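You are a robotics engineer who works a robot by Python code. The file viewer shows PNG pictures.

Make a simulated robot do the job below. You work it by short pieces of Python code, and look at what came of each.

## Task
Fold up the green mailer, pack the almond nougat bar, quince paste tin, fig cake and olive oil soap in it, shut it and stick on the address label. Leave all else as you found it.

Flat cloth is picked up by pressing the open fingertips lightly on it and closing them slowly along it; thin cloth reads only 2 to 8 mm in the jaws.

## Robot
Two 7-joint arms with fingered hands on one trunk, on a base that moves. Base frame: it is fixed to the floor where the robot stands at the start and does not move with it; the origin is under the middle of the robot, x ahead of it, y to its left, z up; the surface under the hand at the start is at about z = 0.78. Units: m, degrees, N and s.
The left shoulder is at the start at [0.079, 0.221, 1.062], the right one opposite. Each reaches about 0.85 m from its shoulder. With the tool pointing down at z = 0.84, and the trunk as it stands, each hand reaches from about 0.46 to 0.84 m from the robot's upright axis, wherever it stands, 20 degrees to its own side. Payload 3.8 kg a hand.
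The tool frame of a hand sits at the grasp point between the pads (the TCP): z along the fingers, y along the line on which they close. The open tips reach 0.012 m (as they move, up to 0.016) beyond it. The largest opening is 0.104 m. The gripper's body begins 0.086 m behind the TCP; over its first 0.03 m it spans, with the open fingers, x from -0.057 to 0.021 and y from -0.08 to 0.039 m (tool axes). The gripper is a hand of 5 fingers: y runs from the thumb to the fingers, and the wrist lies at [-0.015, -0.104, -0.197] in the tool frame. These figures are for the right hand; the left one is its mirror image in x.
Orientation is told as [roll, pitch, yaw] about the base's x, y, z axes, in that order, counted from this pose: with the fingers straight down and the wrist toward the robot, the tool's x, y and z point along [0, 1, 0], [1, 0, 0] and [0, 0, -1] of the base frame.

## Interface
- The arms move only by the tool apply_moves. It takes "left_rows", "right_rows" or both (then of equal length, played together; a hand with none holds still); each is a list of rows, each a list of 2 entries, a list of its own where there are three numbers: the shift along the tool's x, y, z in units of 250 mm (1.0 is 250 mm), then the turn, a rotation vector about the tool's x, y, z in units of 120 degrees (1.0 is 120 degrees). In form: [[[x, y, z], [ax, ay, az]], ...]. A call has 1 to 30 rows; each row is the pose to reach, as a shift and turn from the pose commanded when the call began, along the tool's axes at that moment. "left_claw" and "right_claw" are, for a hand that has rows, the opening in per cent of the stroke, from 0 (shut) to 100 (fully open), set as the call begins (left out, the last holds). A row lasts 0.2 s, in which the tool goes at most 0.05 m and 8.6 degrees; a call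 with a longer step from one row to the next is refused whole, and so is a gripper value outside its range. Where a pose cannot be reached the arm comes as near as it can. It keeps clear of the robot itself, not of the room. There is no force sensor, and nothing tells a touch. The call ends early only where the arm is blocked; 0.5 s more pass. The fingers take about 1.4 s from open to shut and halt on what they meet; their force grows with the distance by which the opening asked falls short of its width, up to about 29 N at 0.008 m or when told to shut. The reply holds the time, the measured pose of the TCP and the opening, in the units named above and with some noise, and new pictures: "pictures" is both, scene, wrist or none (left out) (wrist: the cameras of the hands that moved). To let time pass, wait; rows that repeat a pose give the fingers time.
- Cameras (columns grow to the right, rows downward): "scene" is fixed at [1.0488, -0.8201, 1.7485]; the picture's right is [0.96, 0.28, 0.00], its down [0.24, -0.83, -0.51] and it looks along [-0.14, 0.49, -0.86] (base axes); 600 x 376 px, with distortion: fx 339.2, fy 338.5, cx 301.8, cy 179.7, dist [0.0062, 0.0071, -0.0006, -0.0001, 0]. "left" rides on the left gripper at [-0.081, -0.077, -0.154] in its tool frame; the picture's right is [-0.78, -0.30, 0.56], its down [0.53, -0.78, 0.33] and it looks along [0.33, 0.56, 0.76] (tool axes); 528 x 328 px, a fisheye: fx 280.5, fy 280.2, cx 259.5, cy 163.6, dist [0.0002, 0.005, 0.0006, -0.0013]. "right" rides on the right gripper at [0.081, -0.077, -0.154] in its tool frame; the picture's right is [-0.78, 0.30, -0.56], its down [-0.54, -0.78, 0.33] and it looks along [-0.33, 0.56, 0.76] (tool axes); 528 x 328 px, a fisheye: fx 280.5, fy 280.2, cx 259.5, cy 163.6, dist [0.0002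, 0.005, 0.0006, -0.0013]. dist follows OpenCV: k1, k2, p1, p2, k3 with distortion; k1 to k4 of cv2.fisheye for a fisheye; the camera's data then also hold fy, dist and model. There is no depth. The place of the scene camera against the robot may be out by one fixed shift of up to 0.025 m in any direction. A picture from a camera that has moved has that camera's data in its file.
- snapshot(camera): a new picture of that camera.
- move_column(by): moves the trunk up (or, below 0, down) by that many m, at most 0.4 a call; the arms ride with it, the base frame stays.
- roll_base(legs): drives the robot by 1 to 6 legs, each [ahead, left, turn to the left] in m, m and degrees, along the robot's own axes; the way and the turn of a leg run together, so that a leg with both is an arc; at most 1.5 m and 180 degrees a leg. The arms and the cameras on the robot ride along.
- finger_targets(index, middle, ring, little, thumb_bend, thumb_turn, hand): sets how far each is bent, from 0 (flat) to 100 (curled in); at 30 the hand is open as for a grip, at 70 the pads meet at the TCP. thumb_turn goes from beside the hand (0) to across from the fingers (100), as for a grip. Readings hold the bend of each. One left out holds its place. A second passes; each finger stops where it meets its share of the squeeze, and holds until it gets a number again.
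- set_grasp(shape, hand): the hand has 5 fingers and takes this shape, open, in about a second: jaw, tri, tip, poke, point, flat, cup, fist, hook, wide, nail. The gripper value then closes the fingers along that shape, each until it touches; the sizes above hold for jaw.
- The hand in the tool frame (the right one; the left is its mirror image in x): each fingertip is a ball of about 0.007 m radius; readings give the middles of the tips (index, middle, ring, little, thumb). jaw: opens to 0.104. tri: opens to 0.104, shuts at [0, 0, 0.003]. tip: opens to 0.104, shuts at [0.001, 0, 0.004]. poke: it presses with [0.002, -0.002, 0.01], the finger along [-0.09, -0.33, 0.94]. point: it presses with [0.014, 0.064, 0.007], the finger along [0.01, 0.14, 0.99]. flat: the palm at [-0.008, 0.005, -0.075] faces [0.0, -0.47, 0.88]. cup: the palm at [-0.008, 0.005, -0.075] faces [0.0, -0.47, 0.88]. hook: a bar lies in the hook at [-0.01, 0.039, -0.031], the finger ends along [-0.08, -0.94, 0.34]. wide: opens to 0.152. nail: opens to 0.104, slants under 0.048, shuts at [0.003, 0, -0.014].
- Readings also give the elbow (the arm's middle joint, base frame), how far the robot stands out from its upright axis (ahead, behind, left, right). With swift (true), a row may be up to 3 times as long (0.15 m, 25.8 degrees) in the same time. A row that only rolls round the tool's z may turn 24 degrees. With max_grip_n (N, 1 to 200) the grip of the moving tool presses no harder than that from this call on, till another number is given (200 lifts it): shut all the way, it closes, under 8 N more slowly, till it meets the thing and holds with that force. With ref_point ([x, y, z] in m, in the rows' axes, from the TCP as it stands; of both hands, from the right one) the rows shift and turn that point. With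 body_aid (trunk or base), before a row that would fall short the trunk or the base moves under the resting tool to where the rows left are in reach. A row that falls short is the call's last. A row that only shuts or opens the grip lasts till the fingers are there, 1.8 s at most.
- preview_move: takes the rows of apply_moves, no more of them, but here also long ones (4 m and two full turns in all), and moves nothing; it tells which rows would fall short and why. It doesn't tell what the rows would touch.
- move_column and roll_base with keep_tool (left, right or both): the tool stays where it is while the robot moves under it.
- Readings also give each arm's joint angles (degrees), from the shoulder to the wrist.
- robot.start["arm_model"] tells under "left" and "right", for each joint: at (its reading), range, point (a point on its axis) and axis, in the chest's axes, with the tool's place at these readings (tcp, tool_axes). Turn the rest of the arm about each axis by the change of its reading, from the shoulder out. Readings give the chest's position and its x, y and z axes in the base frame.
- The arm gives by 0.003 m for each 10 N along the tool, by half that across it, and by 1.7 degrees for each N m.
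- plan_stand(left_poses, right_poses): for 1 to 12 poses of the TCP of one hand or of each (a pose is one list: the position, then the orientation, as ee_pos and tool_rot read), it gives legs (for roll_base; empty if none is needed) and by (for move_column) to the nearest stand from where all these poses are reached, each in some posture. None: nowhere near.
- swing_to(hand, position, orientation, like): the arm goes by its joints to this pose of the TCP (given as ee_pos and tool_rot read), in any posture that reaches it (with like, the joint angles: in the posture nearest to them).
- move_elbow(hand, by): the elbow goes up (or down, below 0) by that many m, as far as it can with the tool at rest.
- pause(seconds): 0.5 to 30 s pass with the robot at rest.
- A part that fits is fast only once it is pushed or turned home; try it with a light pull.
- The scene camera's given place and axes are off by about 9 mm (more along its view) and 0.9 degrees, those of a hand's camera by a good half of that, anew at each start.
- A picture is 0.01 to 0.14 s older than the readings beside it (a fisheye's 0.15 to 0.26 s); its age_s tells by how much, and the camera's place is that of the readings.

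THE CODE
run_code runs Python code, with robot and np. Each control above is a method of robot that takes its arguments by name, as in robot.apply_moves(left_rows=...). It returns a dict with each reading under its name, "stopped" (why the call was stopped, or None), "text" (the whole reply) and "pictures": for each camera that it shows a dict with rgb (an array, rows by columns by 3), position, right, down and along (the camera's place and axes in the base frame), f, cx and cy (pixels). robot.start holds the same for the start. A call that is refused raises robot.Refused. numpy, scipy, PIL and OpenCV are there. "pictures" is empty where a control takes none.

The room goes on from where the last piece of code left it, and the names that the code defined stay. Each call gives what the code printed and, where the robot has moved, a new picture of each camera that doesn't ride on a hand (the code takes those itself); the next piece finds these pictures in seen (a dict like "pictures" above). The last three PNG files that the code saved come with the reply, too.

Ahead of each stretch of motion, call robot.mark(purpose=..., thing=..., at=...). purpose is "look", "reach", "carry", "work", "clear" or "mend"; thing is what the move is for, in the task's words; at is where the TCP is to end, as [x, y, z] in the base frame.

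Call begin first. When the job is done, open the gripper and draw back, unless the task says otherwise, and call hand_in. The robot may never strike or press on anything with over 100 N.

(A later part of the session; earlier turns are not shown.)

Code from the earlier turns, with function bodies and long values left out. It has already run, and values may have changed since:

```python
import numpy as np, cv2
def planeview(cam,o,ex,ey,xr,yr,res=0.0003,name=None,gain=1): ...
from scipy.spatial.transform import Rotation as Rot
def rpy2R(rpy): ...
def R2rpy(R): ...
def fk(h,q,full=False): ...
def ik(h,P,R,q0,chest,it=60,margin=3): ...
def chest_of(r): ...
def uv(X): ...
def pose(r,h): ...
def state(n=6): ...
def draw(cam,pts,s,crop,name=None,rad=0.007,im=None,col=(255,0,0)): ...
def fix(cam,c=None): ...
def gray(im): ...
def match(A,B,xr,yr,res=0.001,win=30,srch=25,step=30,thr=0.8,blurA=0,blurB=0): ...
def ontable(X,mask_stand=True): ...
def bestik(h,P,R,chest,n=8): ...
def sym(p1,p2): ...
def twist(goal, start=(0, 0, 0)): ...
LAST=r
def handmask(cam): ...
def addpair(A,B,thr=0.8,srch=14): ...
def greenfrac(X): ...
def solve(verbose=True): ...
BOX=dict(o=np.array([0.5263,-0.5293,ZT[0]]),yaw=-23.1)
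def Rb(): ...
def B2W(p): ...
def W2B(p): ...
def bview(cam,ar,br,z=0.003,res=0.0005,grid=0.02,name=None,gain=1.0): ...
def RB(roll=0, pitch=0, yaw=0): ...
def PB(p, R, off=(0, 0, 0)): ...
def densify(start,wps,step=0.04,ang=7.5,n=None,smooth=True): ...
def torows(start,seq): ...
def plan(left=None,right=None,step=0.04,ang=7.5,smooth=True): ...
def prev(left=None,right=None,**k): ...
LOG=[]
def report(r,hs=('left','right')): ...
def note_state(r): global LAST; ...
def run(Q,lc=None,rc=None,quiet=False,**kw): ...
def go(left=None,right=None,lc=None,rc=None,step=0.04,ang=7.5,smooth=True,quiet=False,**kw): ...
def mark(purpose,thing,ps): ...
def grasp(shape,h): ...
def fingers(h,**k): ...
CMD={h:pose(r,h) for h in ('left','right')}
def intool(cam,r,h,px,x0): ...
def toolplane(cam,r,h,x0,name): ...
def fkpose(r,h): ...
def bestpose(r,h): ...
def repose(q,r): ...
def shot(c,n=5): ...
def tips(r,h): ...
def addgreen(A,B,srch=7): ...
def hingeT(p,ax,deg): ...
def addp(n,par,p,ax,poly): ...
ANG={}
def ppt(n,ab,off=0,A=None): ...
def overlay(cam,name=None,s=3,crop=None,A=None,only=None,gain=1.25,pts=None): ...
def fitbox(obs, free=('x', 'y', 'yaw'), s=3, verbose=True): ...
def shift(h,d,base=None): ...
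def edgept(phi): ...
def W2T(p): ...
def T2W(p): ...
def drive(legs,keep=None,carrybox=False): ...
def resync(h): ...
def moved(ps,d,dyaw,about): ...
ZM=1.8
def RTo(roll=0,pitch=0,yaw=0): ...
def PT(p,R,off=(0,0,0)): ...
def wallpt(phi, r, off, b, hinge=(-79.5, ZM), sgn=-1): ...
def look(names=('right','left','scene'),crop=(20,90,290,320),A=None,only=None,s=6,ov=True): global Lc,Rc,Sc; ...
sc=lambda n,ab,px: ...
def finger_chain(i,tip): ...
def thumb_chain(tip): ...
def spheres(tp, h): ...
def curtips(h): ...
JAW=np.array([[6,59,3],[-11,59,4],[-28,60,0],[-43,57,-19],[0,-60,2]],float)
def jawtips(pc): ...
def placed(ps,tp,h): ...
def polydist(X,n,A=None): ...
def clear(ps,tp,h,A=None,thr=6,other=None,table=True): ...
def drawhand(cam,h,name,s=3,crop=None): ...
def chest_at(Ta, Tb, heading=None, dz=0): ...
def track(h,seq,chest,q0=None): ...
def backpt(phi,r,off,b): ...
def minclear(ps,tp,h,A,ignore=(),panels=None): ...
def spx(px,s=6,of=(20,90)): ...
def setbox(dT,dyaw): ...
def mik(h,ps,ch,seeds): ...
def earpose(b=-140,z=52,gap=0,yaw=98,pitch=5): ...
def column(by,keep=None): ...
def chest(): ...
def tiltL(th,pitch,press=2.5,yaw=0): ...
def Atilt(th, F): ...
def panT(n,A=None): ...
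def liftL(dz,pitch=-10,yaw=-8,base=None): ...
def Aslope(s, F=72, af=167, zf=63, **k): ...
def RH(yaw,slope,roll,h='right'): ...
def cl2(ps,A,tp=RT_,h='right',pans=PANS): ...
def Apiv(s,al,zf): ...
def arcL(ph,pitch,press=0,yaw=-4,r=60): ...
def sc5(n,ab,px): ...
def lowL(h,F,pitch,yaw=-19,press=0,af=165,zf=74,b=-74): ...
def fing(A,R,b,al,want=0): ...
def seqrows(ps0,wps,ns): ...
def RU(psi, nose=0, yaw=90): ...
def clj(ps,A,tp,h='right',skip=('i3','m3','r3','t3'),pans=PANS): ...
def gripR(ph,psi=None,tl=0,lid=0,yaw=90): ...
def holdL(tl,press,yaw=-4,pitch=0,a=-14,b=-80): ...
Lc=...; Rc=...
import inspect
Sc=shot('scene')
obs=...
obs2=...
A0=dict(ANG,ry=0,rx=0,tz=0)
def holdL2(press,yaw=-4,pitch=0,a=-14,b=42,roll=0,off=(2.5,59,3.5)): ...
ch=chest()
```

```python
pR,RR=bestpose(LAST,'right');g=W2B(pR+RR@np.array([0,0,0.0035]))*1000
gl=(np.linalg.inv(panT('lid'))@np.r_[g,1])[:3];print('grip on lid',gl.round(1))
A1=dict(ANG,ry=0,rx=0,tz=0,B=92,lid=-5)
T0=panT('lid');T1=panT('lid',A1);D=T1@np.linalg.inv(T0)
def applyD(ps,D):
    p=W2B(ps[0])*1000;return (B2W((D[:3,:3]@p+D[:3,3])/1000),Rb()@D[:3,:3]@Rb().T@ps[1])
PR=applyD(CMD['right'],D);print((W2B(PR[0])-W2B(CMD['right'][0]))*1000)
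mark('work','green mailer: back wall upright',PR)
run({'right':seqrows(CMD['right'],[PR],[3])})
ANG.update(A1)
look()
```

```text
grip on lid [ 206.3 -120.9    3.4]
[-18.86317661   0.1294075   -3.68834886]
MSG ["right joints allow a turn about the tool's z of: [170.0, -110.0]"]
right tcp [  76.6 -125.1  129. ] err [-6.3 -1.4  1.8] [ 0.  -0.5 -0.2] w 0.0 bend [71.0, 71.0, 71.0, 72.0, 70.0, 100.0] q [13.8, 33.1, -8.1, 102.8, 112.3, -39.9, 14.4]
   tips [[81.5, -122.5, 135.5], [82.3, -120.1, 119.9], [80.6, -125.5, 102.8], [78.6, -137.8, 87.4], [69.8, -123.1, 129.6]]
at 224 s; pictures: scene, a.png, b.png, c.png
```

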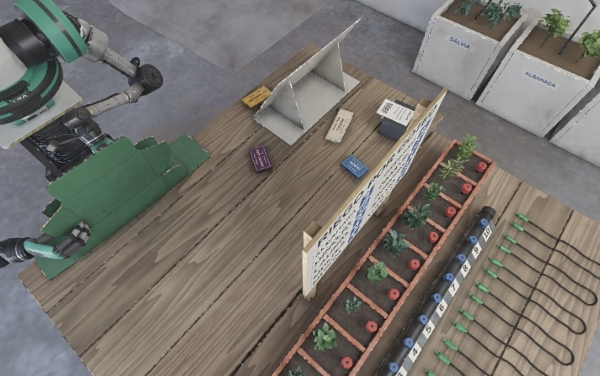

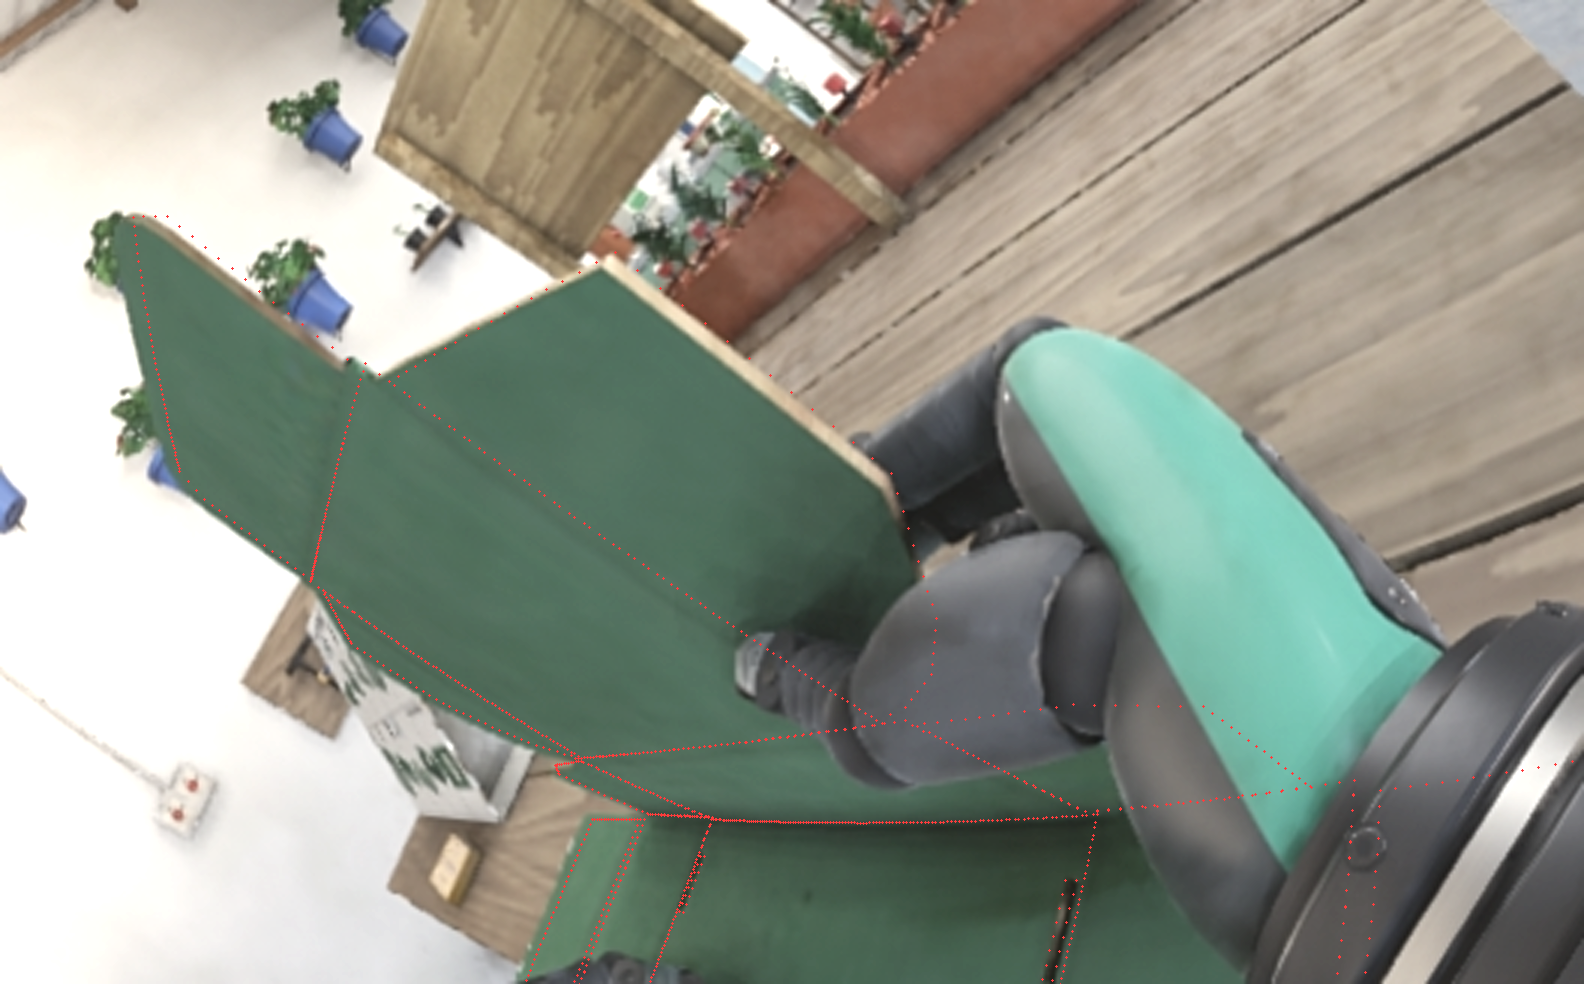

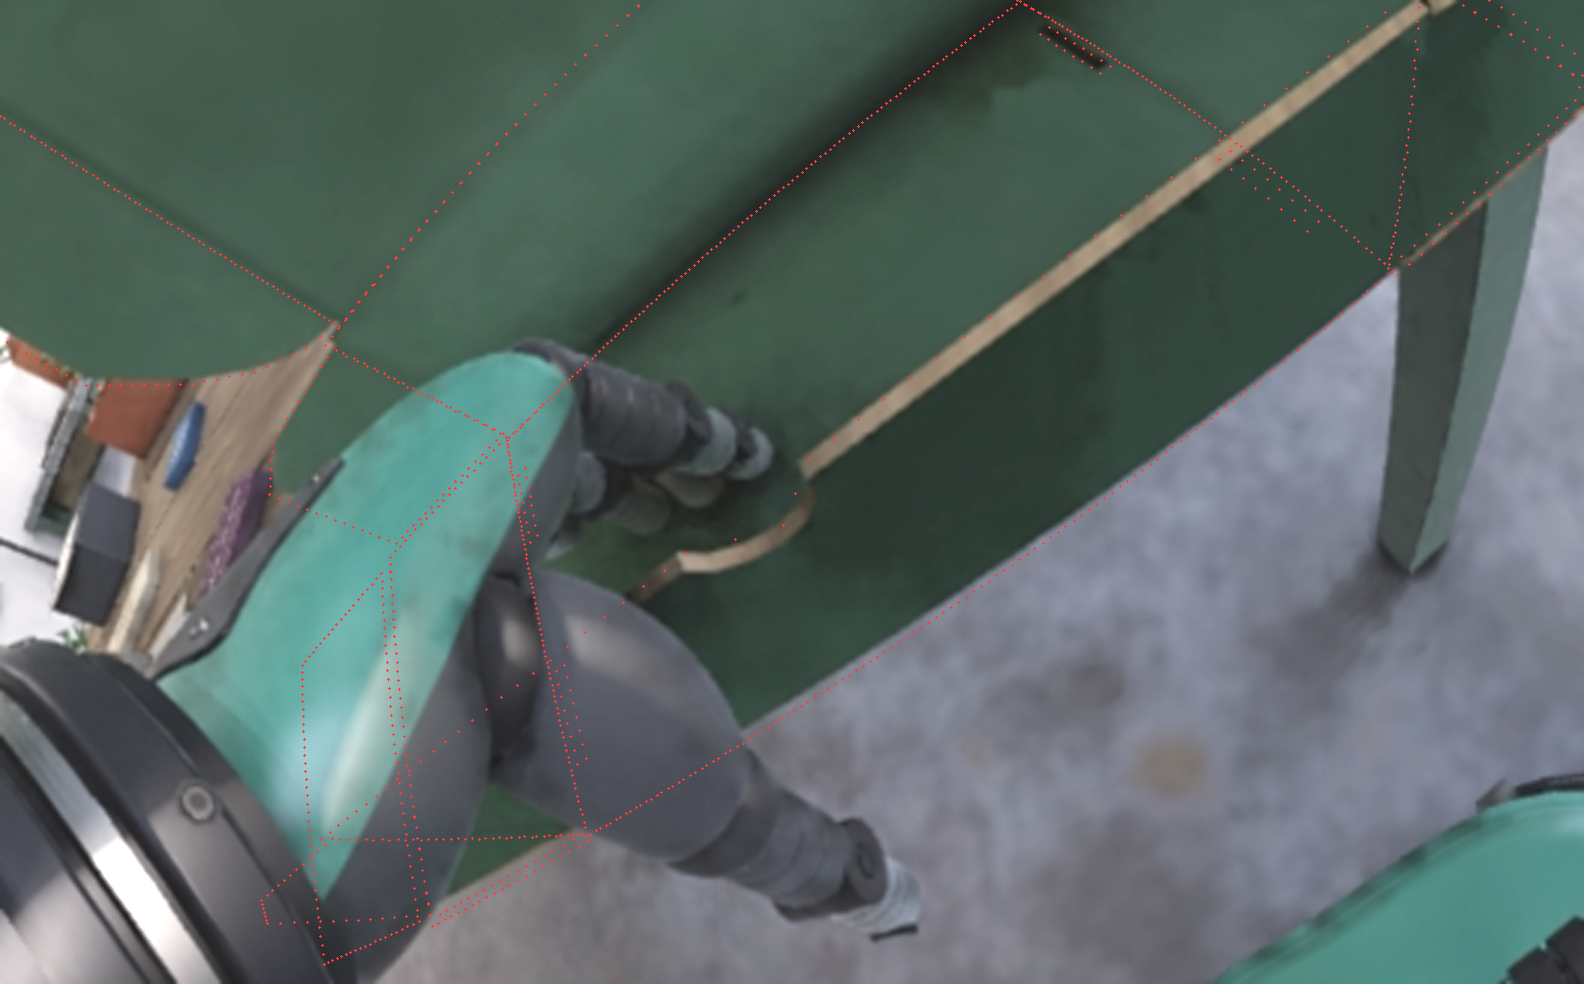

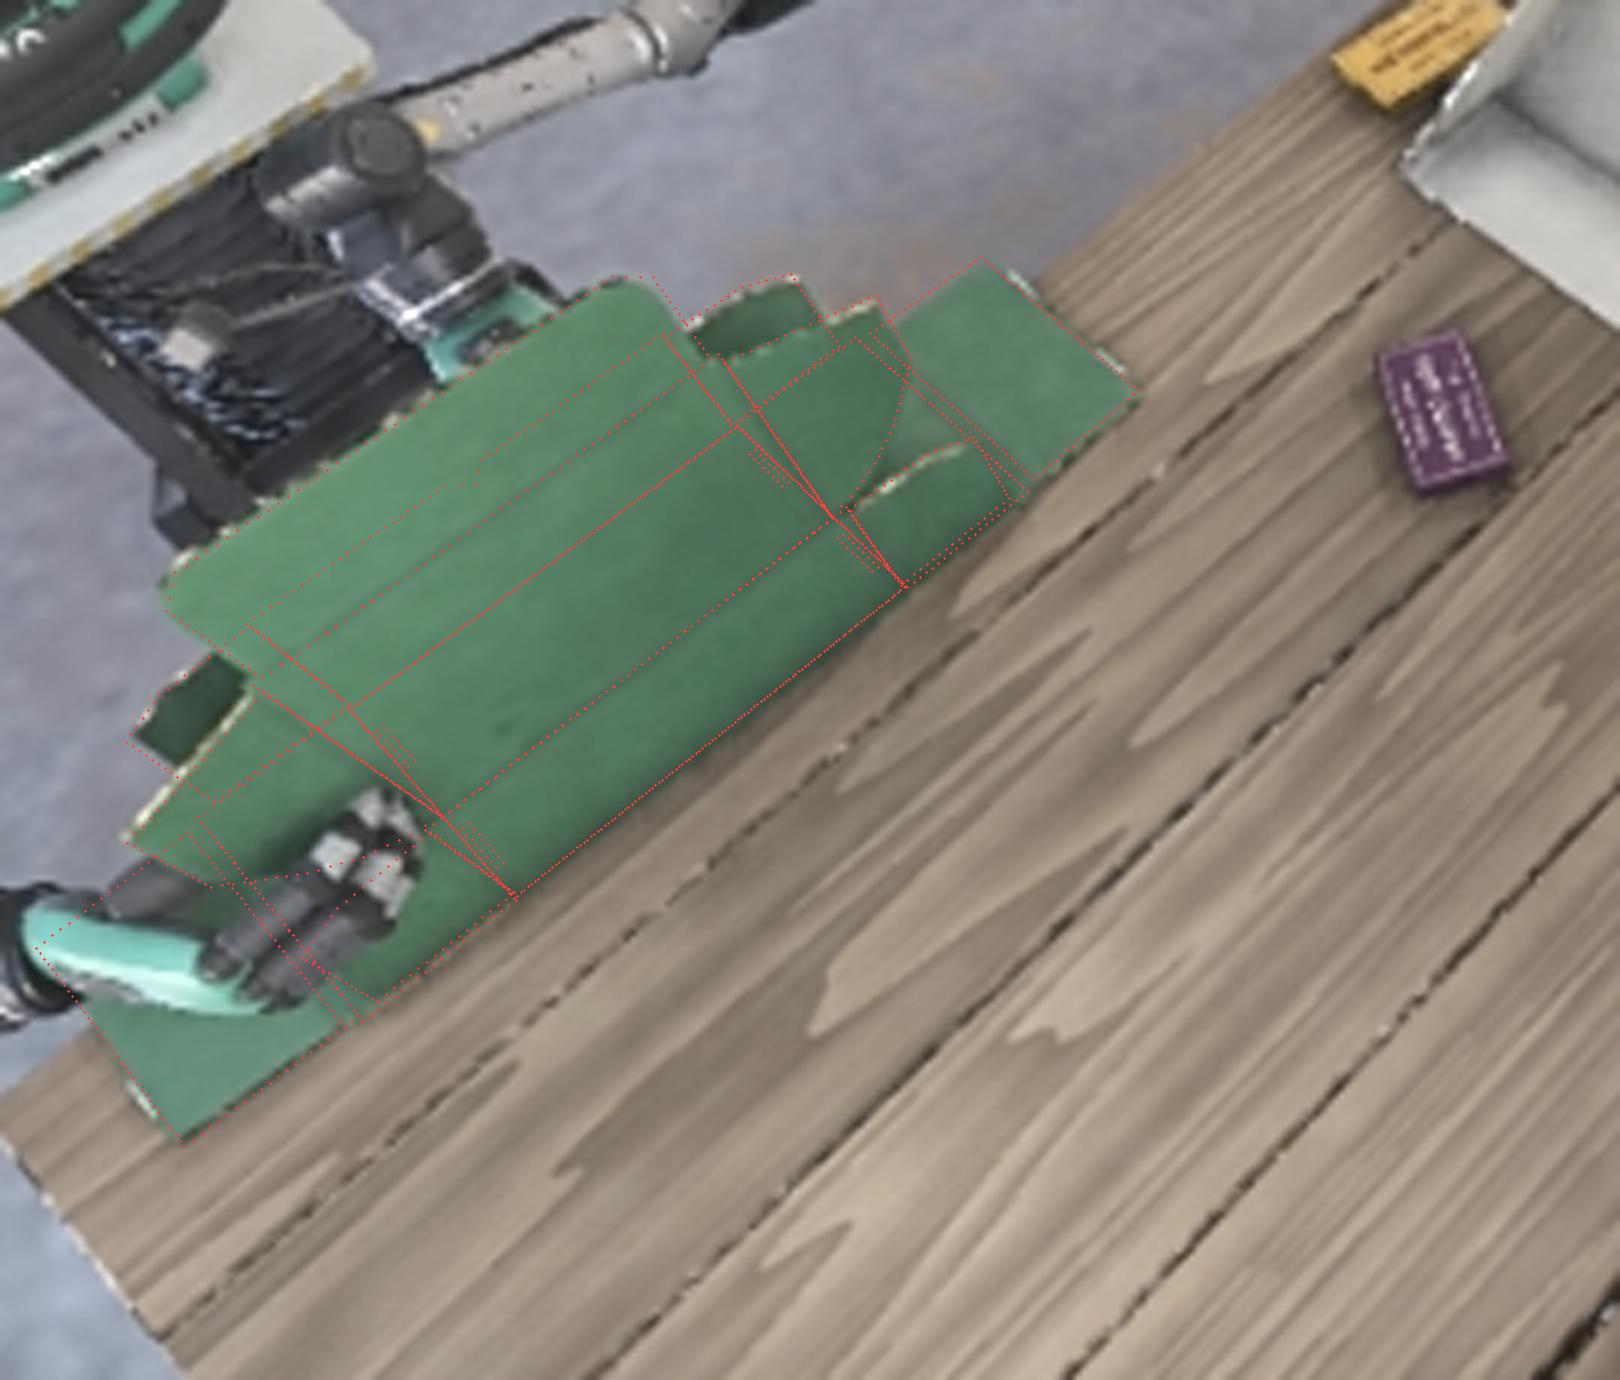

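```python
mark('clear','green mailer: let go of the lid',CMD['right'])
r=grasp('wide','right');resync('right');report(LAST)
WIDE=curtips('right')
look()
```

```text
right wide [16.0, 17.0, 16.0, 10.0, 0.0, 100.0] [[6.1, 80.2, -12.9], [-10.7, 81.3, -10.2], [-28.8, 79.3, -13.6], [-47.1, 71.6, -31.1], [-0.7, -78.6, -10.7]] 0.1461
left tcp [-70.7  35.7  13. ] err [-1.2 -1.1  6.9] [-0.  -2.2  0.2] w 0.1032 bend [31.0, 30.0, 30.0, 31.0, 30.0, 97.0] q [26.7, 30.5, -51.8, 135.8, 0.5, -96.1, 54.3]
   tips [[-15.4, 26.8, 12.8], [-11.4, 44.6, 12.5], [-11.4, 60.2, 15.5], [-13.9, 76.5, 33.7], [-131.3, 40.0, 8.3]]
right tcp [  76.6 -125.6  130.2] err [ 0.1 -0.1 -0.3] [ 0.1  0.  -0. ] w 0.1461 bend [16.0, 17.0, 16.0, 10.0, 0.0, 100.0] q [13.8, 33.3, -8.1, 102.9, 112.3, -39.9, 14.8]
   tips [[157.0, -136.5, 136.8], [158.1, -133.8, 120.0], [156.2, -137.3, 101.9], [149.0, -155.0, 83.6], [-1.8, -138.1, 129.7]]
at 225 s; pictures: scene, a.png, b.png, c.png
```

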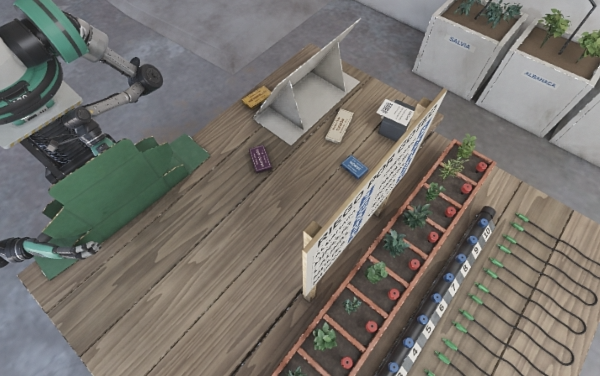

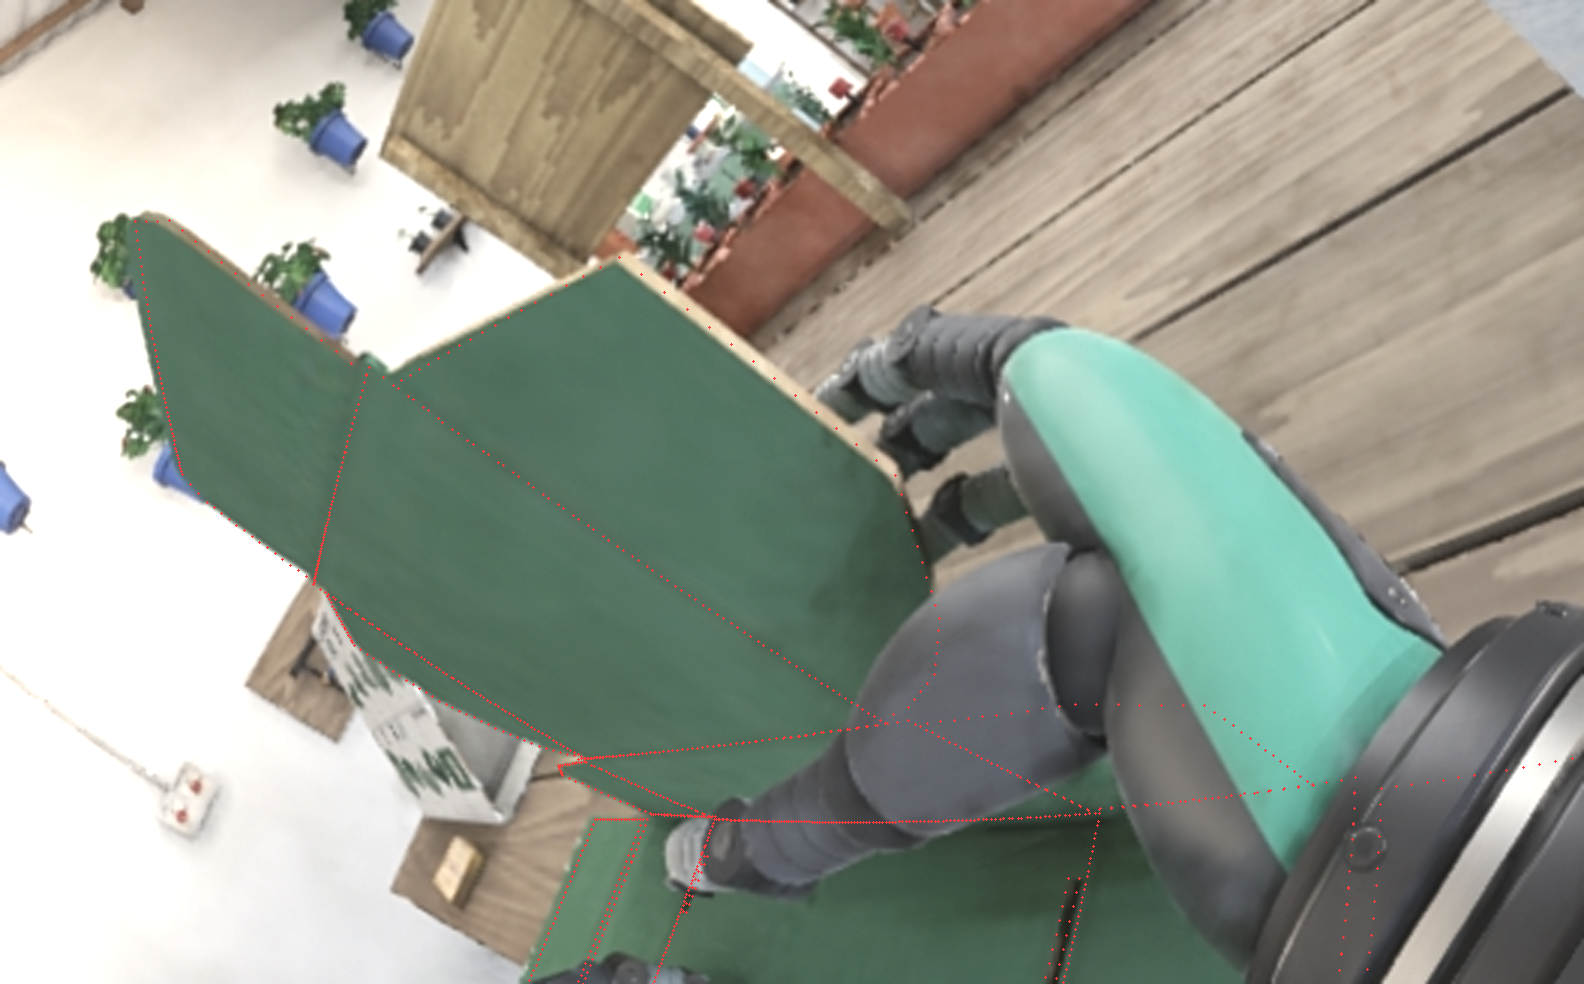

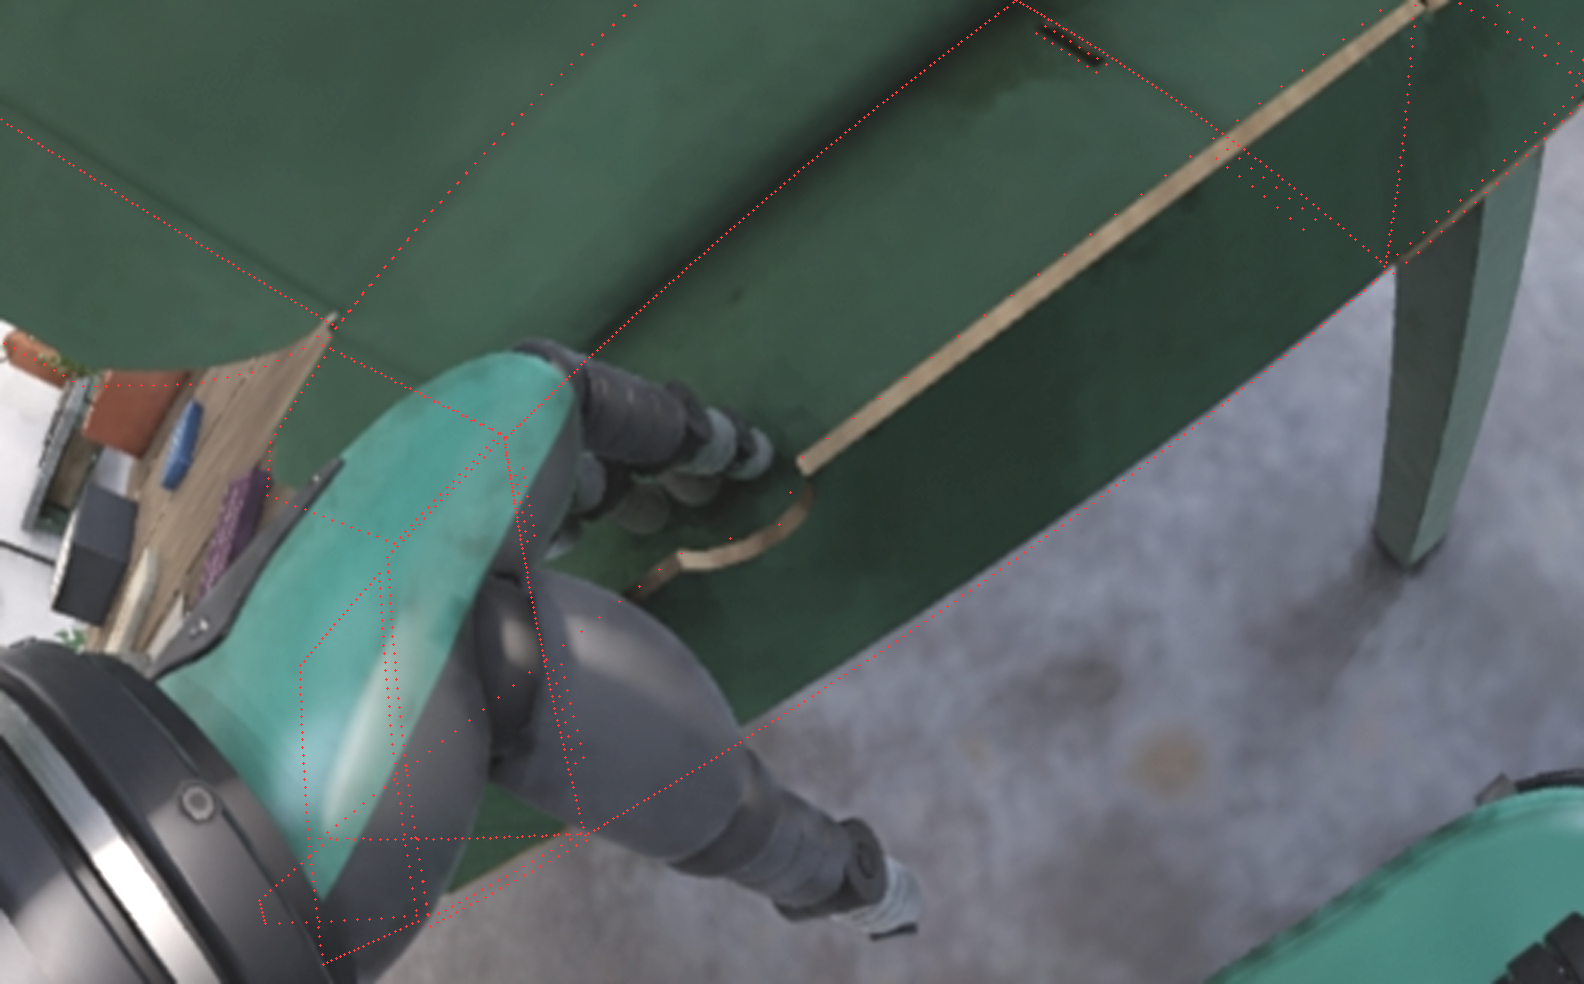

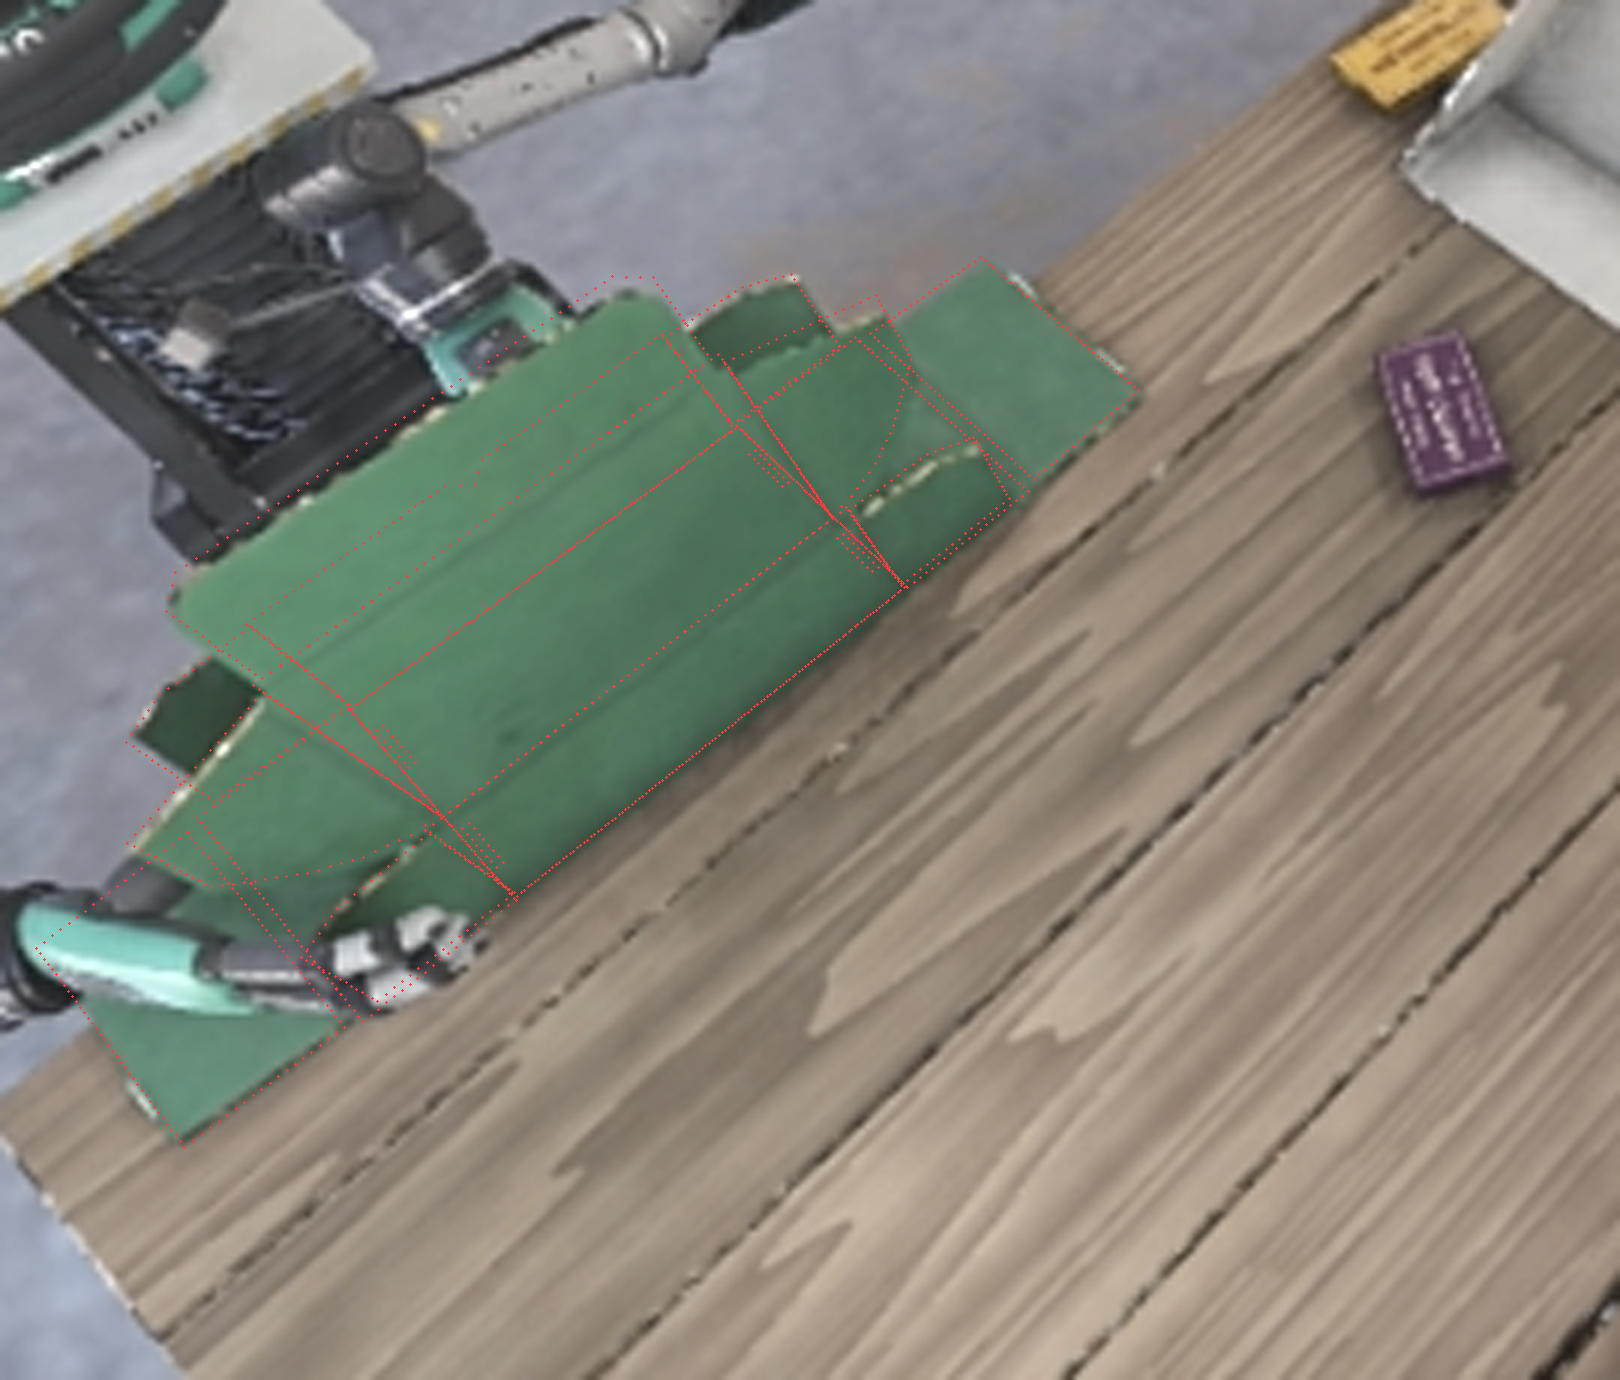

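```python
ANG.update(B=90.3,lid=-5.5,dR=0,F=82.5)
# tips seen at various openings
seen_t=[]
for r in LOG:
    for h in ('left','right'):
        t=np.array(r[h+'_fingertips'])*1000;b=r[h+'_bend']
        if abs(b[0]-b[2])<5 and b[5]>90 and abs(t[0,1]+t[4,1])<8: seen_t.append((round(t[0,1]-t[4,1]),b[0],b[4],t[0,1:].round().tolist(),t[4,1:].round().tolist()))
d={}
for s in seen_t:d.setdefault(s[0]//6,s)
for k in sorted(d):print(d[k])
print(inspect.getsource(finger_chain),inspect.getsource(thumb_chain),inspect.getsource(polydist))
```

```text
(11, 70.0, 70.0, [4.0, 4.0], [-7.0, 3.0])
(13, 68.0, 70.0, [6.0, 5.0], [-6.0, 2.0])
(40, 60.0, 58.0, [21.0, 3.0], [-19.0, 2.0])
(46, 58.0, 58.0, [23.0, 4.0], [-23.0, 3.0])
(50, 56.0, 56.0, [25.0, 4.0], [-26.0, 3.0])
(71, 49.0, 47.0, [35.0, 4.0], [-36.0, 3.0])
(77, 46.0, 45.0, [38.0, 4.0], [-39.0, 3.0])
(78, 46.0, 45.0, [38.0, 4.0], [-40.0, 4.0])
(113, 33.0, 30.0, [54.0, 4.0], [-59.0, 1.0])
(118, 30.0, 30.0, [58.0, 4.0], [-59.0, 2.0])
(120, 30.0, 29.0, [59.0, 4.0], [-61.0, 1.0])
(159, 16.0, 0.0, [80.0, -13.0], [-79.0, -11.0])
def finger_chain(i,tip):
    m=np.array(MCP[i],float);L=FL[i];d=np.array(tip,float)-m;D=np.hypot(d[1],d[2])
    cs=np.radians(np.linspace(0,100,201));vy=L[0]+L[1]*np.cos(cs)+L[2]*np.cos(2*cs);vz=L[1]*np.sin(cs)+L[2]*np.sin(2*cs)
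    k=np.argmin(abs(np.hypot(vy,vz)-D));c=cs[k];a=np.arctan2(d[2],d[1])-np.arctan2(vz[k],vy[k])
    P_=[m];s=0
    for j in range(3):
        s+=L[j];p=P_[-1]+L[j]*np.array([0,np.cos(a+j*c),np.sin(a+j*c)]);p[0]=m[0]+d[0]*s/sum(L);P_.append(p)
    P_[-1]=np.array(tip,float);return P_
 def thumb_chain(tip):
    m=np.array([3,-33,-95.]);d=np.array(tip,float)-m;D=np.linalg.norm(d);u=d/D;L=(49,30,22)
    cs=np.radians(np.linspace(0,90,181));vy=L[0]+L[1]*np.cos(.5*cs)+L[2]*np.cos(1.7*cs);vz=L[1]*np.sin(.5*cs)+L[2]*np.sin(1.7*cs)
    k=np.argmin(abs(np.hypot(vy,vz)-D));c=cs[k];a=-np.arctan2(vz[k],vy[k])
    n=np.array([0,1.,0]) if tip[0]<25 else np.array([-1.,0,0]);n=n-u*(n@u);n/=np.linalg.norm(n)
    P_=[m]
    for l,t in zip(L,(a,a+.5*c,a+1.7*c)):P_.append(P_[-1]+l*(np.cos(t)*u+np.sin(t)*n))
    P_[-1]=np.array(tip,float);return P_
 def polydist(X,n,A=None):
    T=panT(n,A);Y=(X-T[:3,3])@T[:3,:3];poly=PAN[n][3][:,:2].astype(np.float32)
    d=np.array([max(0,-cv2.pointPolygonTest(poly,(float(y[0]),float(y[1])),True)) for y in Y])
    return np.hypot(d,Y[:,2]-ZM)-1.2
at 225 s; pictures: none, as the robot has not moved
```

```python
def wtips(w):
    if w>=59: f=(w-59)/21;return JAW*(1-f)+WIDE*f
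    return jawtips((w-7.5)/51.5*100)
def Rear(yaw,nose=20): return RU(90,0,yaw)@Rot.from_euler('y',-nose,degrees=True).as_matrix()
print((Rb().T@Rear(90)).round(2))
def earsim(seq,h='right',ears=('eFR','eBR'),A=None,verbose=True,skip=()):
    A=dict(ANG if A is None else A);out=[]
    for ps,tp in seq:
        X,r,N=placed(ps,tp,h);row=[]
        for e in ears:
            th=A.get(e,0);who=''
            while th<170:
                d=polydist(X,e,dict(A,**{e:th}))-r
                if d.min()>=0:break
                k=d.argmin();T=panT(e,dict(A,**{e:th}));Y=(X[k]-T[:3,3])@T[:3,:3]
                who='%s r%d side%+d'%(N[k],abs(Y[1])-120.5,np.sign(Y[2]-ZM));th+=1
            A[e]=th;row+=[th,who]
        c={k:v for k,v in clear(ps,tp,h,A,thr=7).items() if k.split('-')[1] not in ears and k.split('-')[1] not in skip}
        if verbose:print((W2B(ps[0])*1000).round().tolist(),row,c)
    return A
def interp(keys,ns):
    # keys: (pose,w)
    out=[keys[0]]
    for (a,wa),(b,wb),n in zip(keys[:-1],keys[1:],ns):
        for i,p in enumerate(seqrows(a,[b],[n])):out.append((p,wa+(wb-wa)*(i+1)/n))
    return out
TH=WIDE[4];zt=57
K0=PB((-103,-208,zt),Rear(75),TH);K1=PB((-102,-174,zt),Rear(75),TH);K2=PB((-58,-168,zt),Rear(76),TH);K3=PB((-62,-160,zt),Rear(87),TH)
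K4=PB((-1,-150,zt),Rear(90),(0,0,3.5));K5=PB((-2,-128,zt),Rear(90),(0,0,3.5));K6=PB((-2,-98,zt),Rear(90),(0,0,3.5))
S=interp([(K0,80),(K1,80),(K2,80),(K3,80),(K4,45),(K5,30),(K6,30)],[3,4,4,5,3,4])
earsim([(p,wtips(w)) for p,w in S],A=dict(ANG,eFR=0,eBR=0))
ch=chest()
for x in track('right',[K0,K1,K2,K3,K4,K5,K6],ch):print(x)
```

```text
[[ 0.    1.   -0.  ]
 [ 0.34  0.    0.94]
 [ 0.94 -0.   -0.34]]
[-24.0, -218.0, 54.0] [0, '', 0, ''] {}
[-24.0, -207.0, 54.0] [0, '', 0, ''] {}
[-24.0, -196.0, 54.0] [0, '', 0, ''] {}
[-23.0, -184.0, 54.0] [0, '', 0, ''] {}
[-12.0, -183.0, 54.0] [6, 't3 r51 side-1', 0, ''] {}
[-1.0, -181.0, 54.0] [18, 't3 r50 side-1', 0, ''] {}
[10.0, -179.0, 54.0] [30, 't3 r51 side-1', 0, ''] {}
[21.0, -177.0, 54.0] [41, 't3 r54 side-1', 0, ''] {}
[20.0, -171.0, 54.0] [41, '', 0, ''] {}
[19.0, -165.0, 54.0] [42, 't3 r49 side-1', 0, ''] {}
[18.0, -160.0, 54.0] [43, 't3 r47 side-1', 0, ''] {}
[17.0, -154.0, 54.0] [44, 't3 r45 side-1', 3, 'i2 r70 side-1'] {}
[13.0, -154.0, 55.0] [49, 't3 r44 side-1', 10, 'i2 r72 side-1'] {}
[10.0, -154.0, 56.0] [54, 't3 r43 side-1', 20, 'i3 r34 side-1'] {}
[6.0, -154.0, 57.0] [60, 't3 r43 side-1', 41, 'i3 r31 side-1'] {}
[3.0, -153.0, 57.0] [62, 't3 r46 side-1', 54, 'i3 r36 side-1'] {}
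[-1.0, -153.0, 58.0] [63, 't3 r49 side-1', 63, 'i3 r43 side-1'] {}
[-1.0, -146.0, 58.0] [73, 't3 r48 side-1', 75, 'i3 r44 side-1'] {}
[-2.0, -139.0, 58.0] [83, 't3 r50 side-1', 85, 'i3 r46 side-1'] {}
[-2.0, -131.0, 58.0] [91, 't3 r53 side-1', 94, 'i3 r50 side-1'] {}
[-2.0, -124.0, 58.0] [100, 't3 r52 side-1', 102, 'i3 r50 side-1'] {}
[-2.0, -116.0, 58.0] [108, 't3 r52 side-1', 111, 'i3 r51 side-1'] {}
[-2.0, -109.0, 58.0] [115, 't3 r54 side-1', 118, 'i3 r53 side-1'] {}
[-2.0, -101.0, 58.0] [122, 't3 r56 side-1', 125, 'i3 r55 side-1'] {}
(0, 0, [-29, 46, 13, 125, 101, -21, 17])
(0, 0, [-27, 53, 5, 128, 87, -10, 33])
(0, 0, [-11, 55, -6, 121, 82, -12, 41])
(0, 0, [-2, 54, -11, 116, 106, -22, 16])
(0, 0, [-5, 54, -8, 117, 109, -26, 12])
(0, 0, [-2, 56, -13, 119, 105, -22, 17])
(0, 0, [5, 57, -23, 120, 94, -16, 28])
at 225 s; pictures: none, as the robot has not moved
```

```python
W1=PB((62,-212,122),Rear(86,6))
W2=PB((5,-232,75),Rear(78,16))
Q=plan(right=[W1,W2,K0],step=0.03)
for p in Q['right']:print((W2B(p[0])*1000).round().tolist(),clear(p,WIDE,'right',dict(ANG,eFR=0,eBR=0),thr=12))
prev(right=[W1,W2,K0,K1,K2,K3,K4,K5,K6]);
```

```text
[75.0, -163.0, 129.0] {}
[69.0, -193.0, 127.0] {}
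[62.0, -212.0, 122.0] {}
[46.0, -223.0, 110.0] {}
[21.0, -230.0, 88.0] {}
[-2.0, -231.0, 70.0] {}
[-24.0, -218.0, 54.0] {'t3-eFR': 11, 'l3-iR': 10}
11 rows: every row is in reach
right fingertips at the last pose, as now bent (base frame): [[0.372, -0.626, 0.845], [0.371, -0.63, 0.829], [0.367, -0.638, 0.813], [0.35, -0.655, 0.802], [0.227, -0.561, 0.838]]
at 225 s; pictures: scene
```

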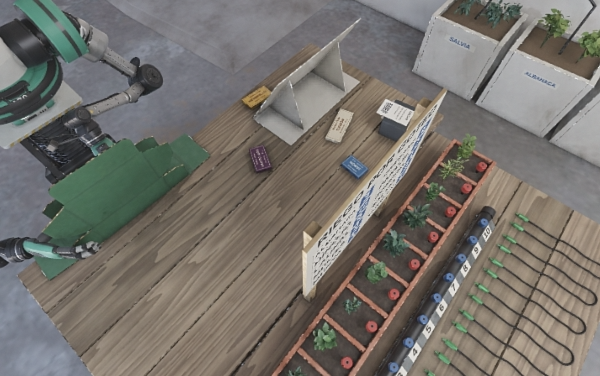

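```python
mark('reach','green mailer: right ears',K1)
go(right=[W1,W2,K0,K1],step=0.03)
resync('right');ANG.update(eFR=0,eBR=0)
look(('right','scene'))
```

```text
MSG ["right joints allow a turn about the tool's z of: [0.0, 0.0]"]
right tcp [ -19.2 -184.3   52. ] err [ 4.2  0.1 -2. ] [-0.1  0.   0.4] w 0.1511 bend [14.0, 16.0, 13.0, 0.0, 0.0, 100.0] q [-24.7, 47.6, 5.6, 127.3, 85.3, -16.3, 31.5]
   tips [[57.4, -215.9, 62.5], [56.4, -222.1, 46.6], [55.9, -229.7, 32.2], [43.0, -253.6, 22.3], [-103.7, -176.1, 57.5]]
at 228 s; pictures: scene, a.png, c.png
```

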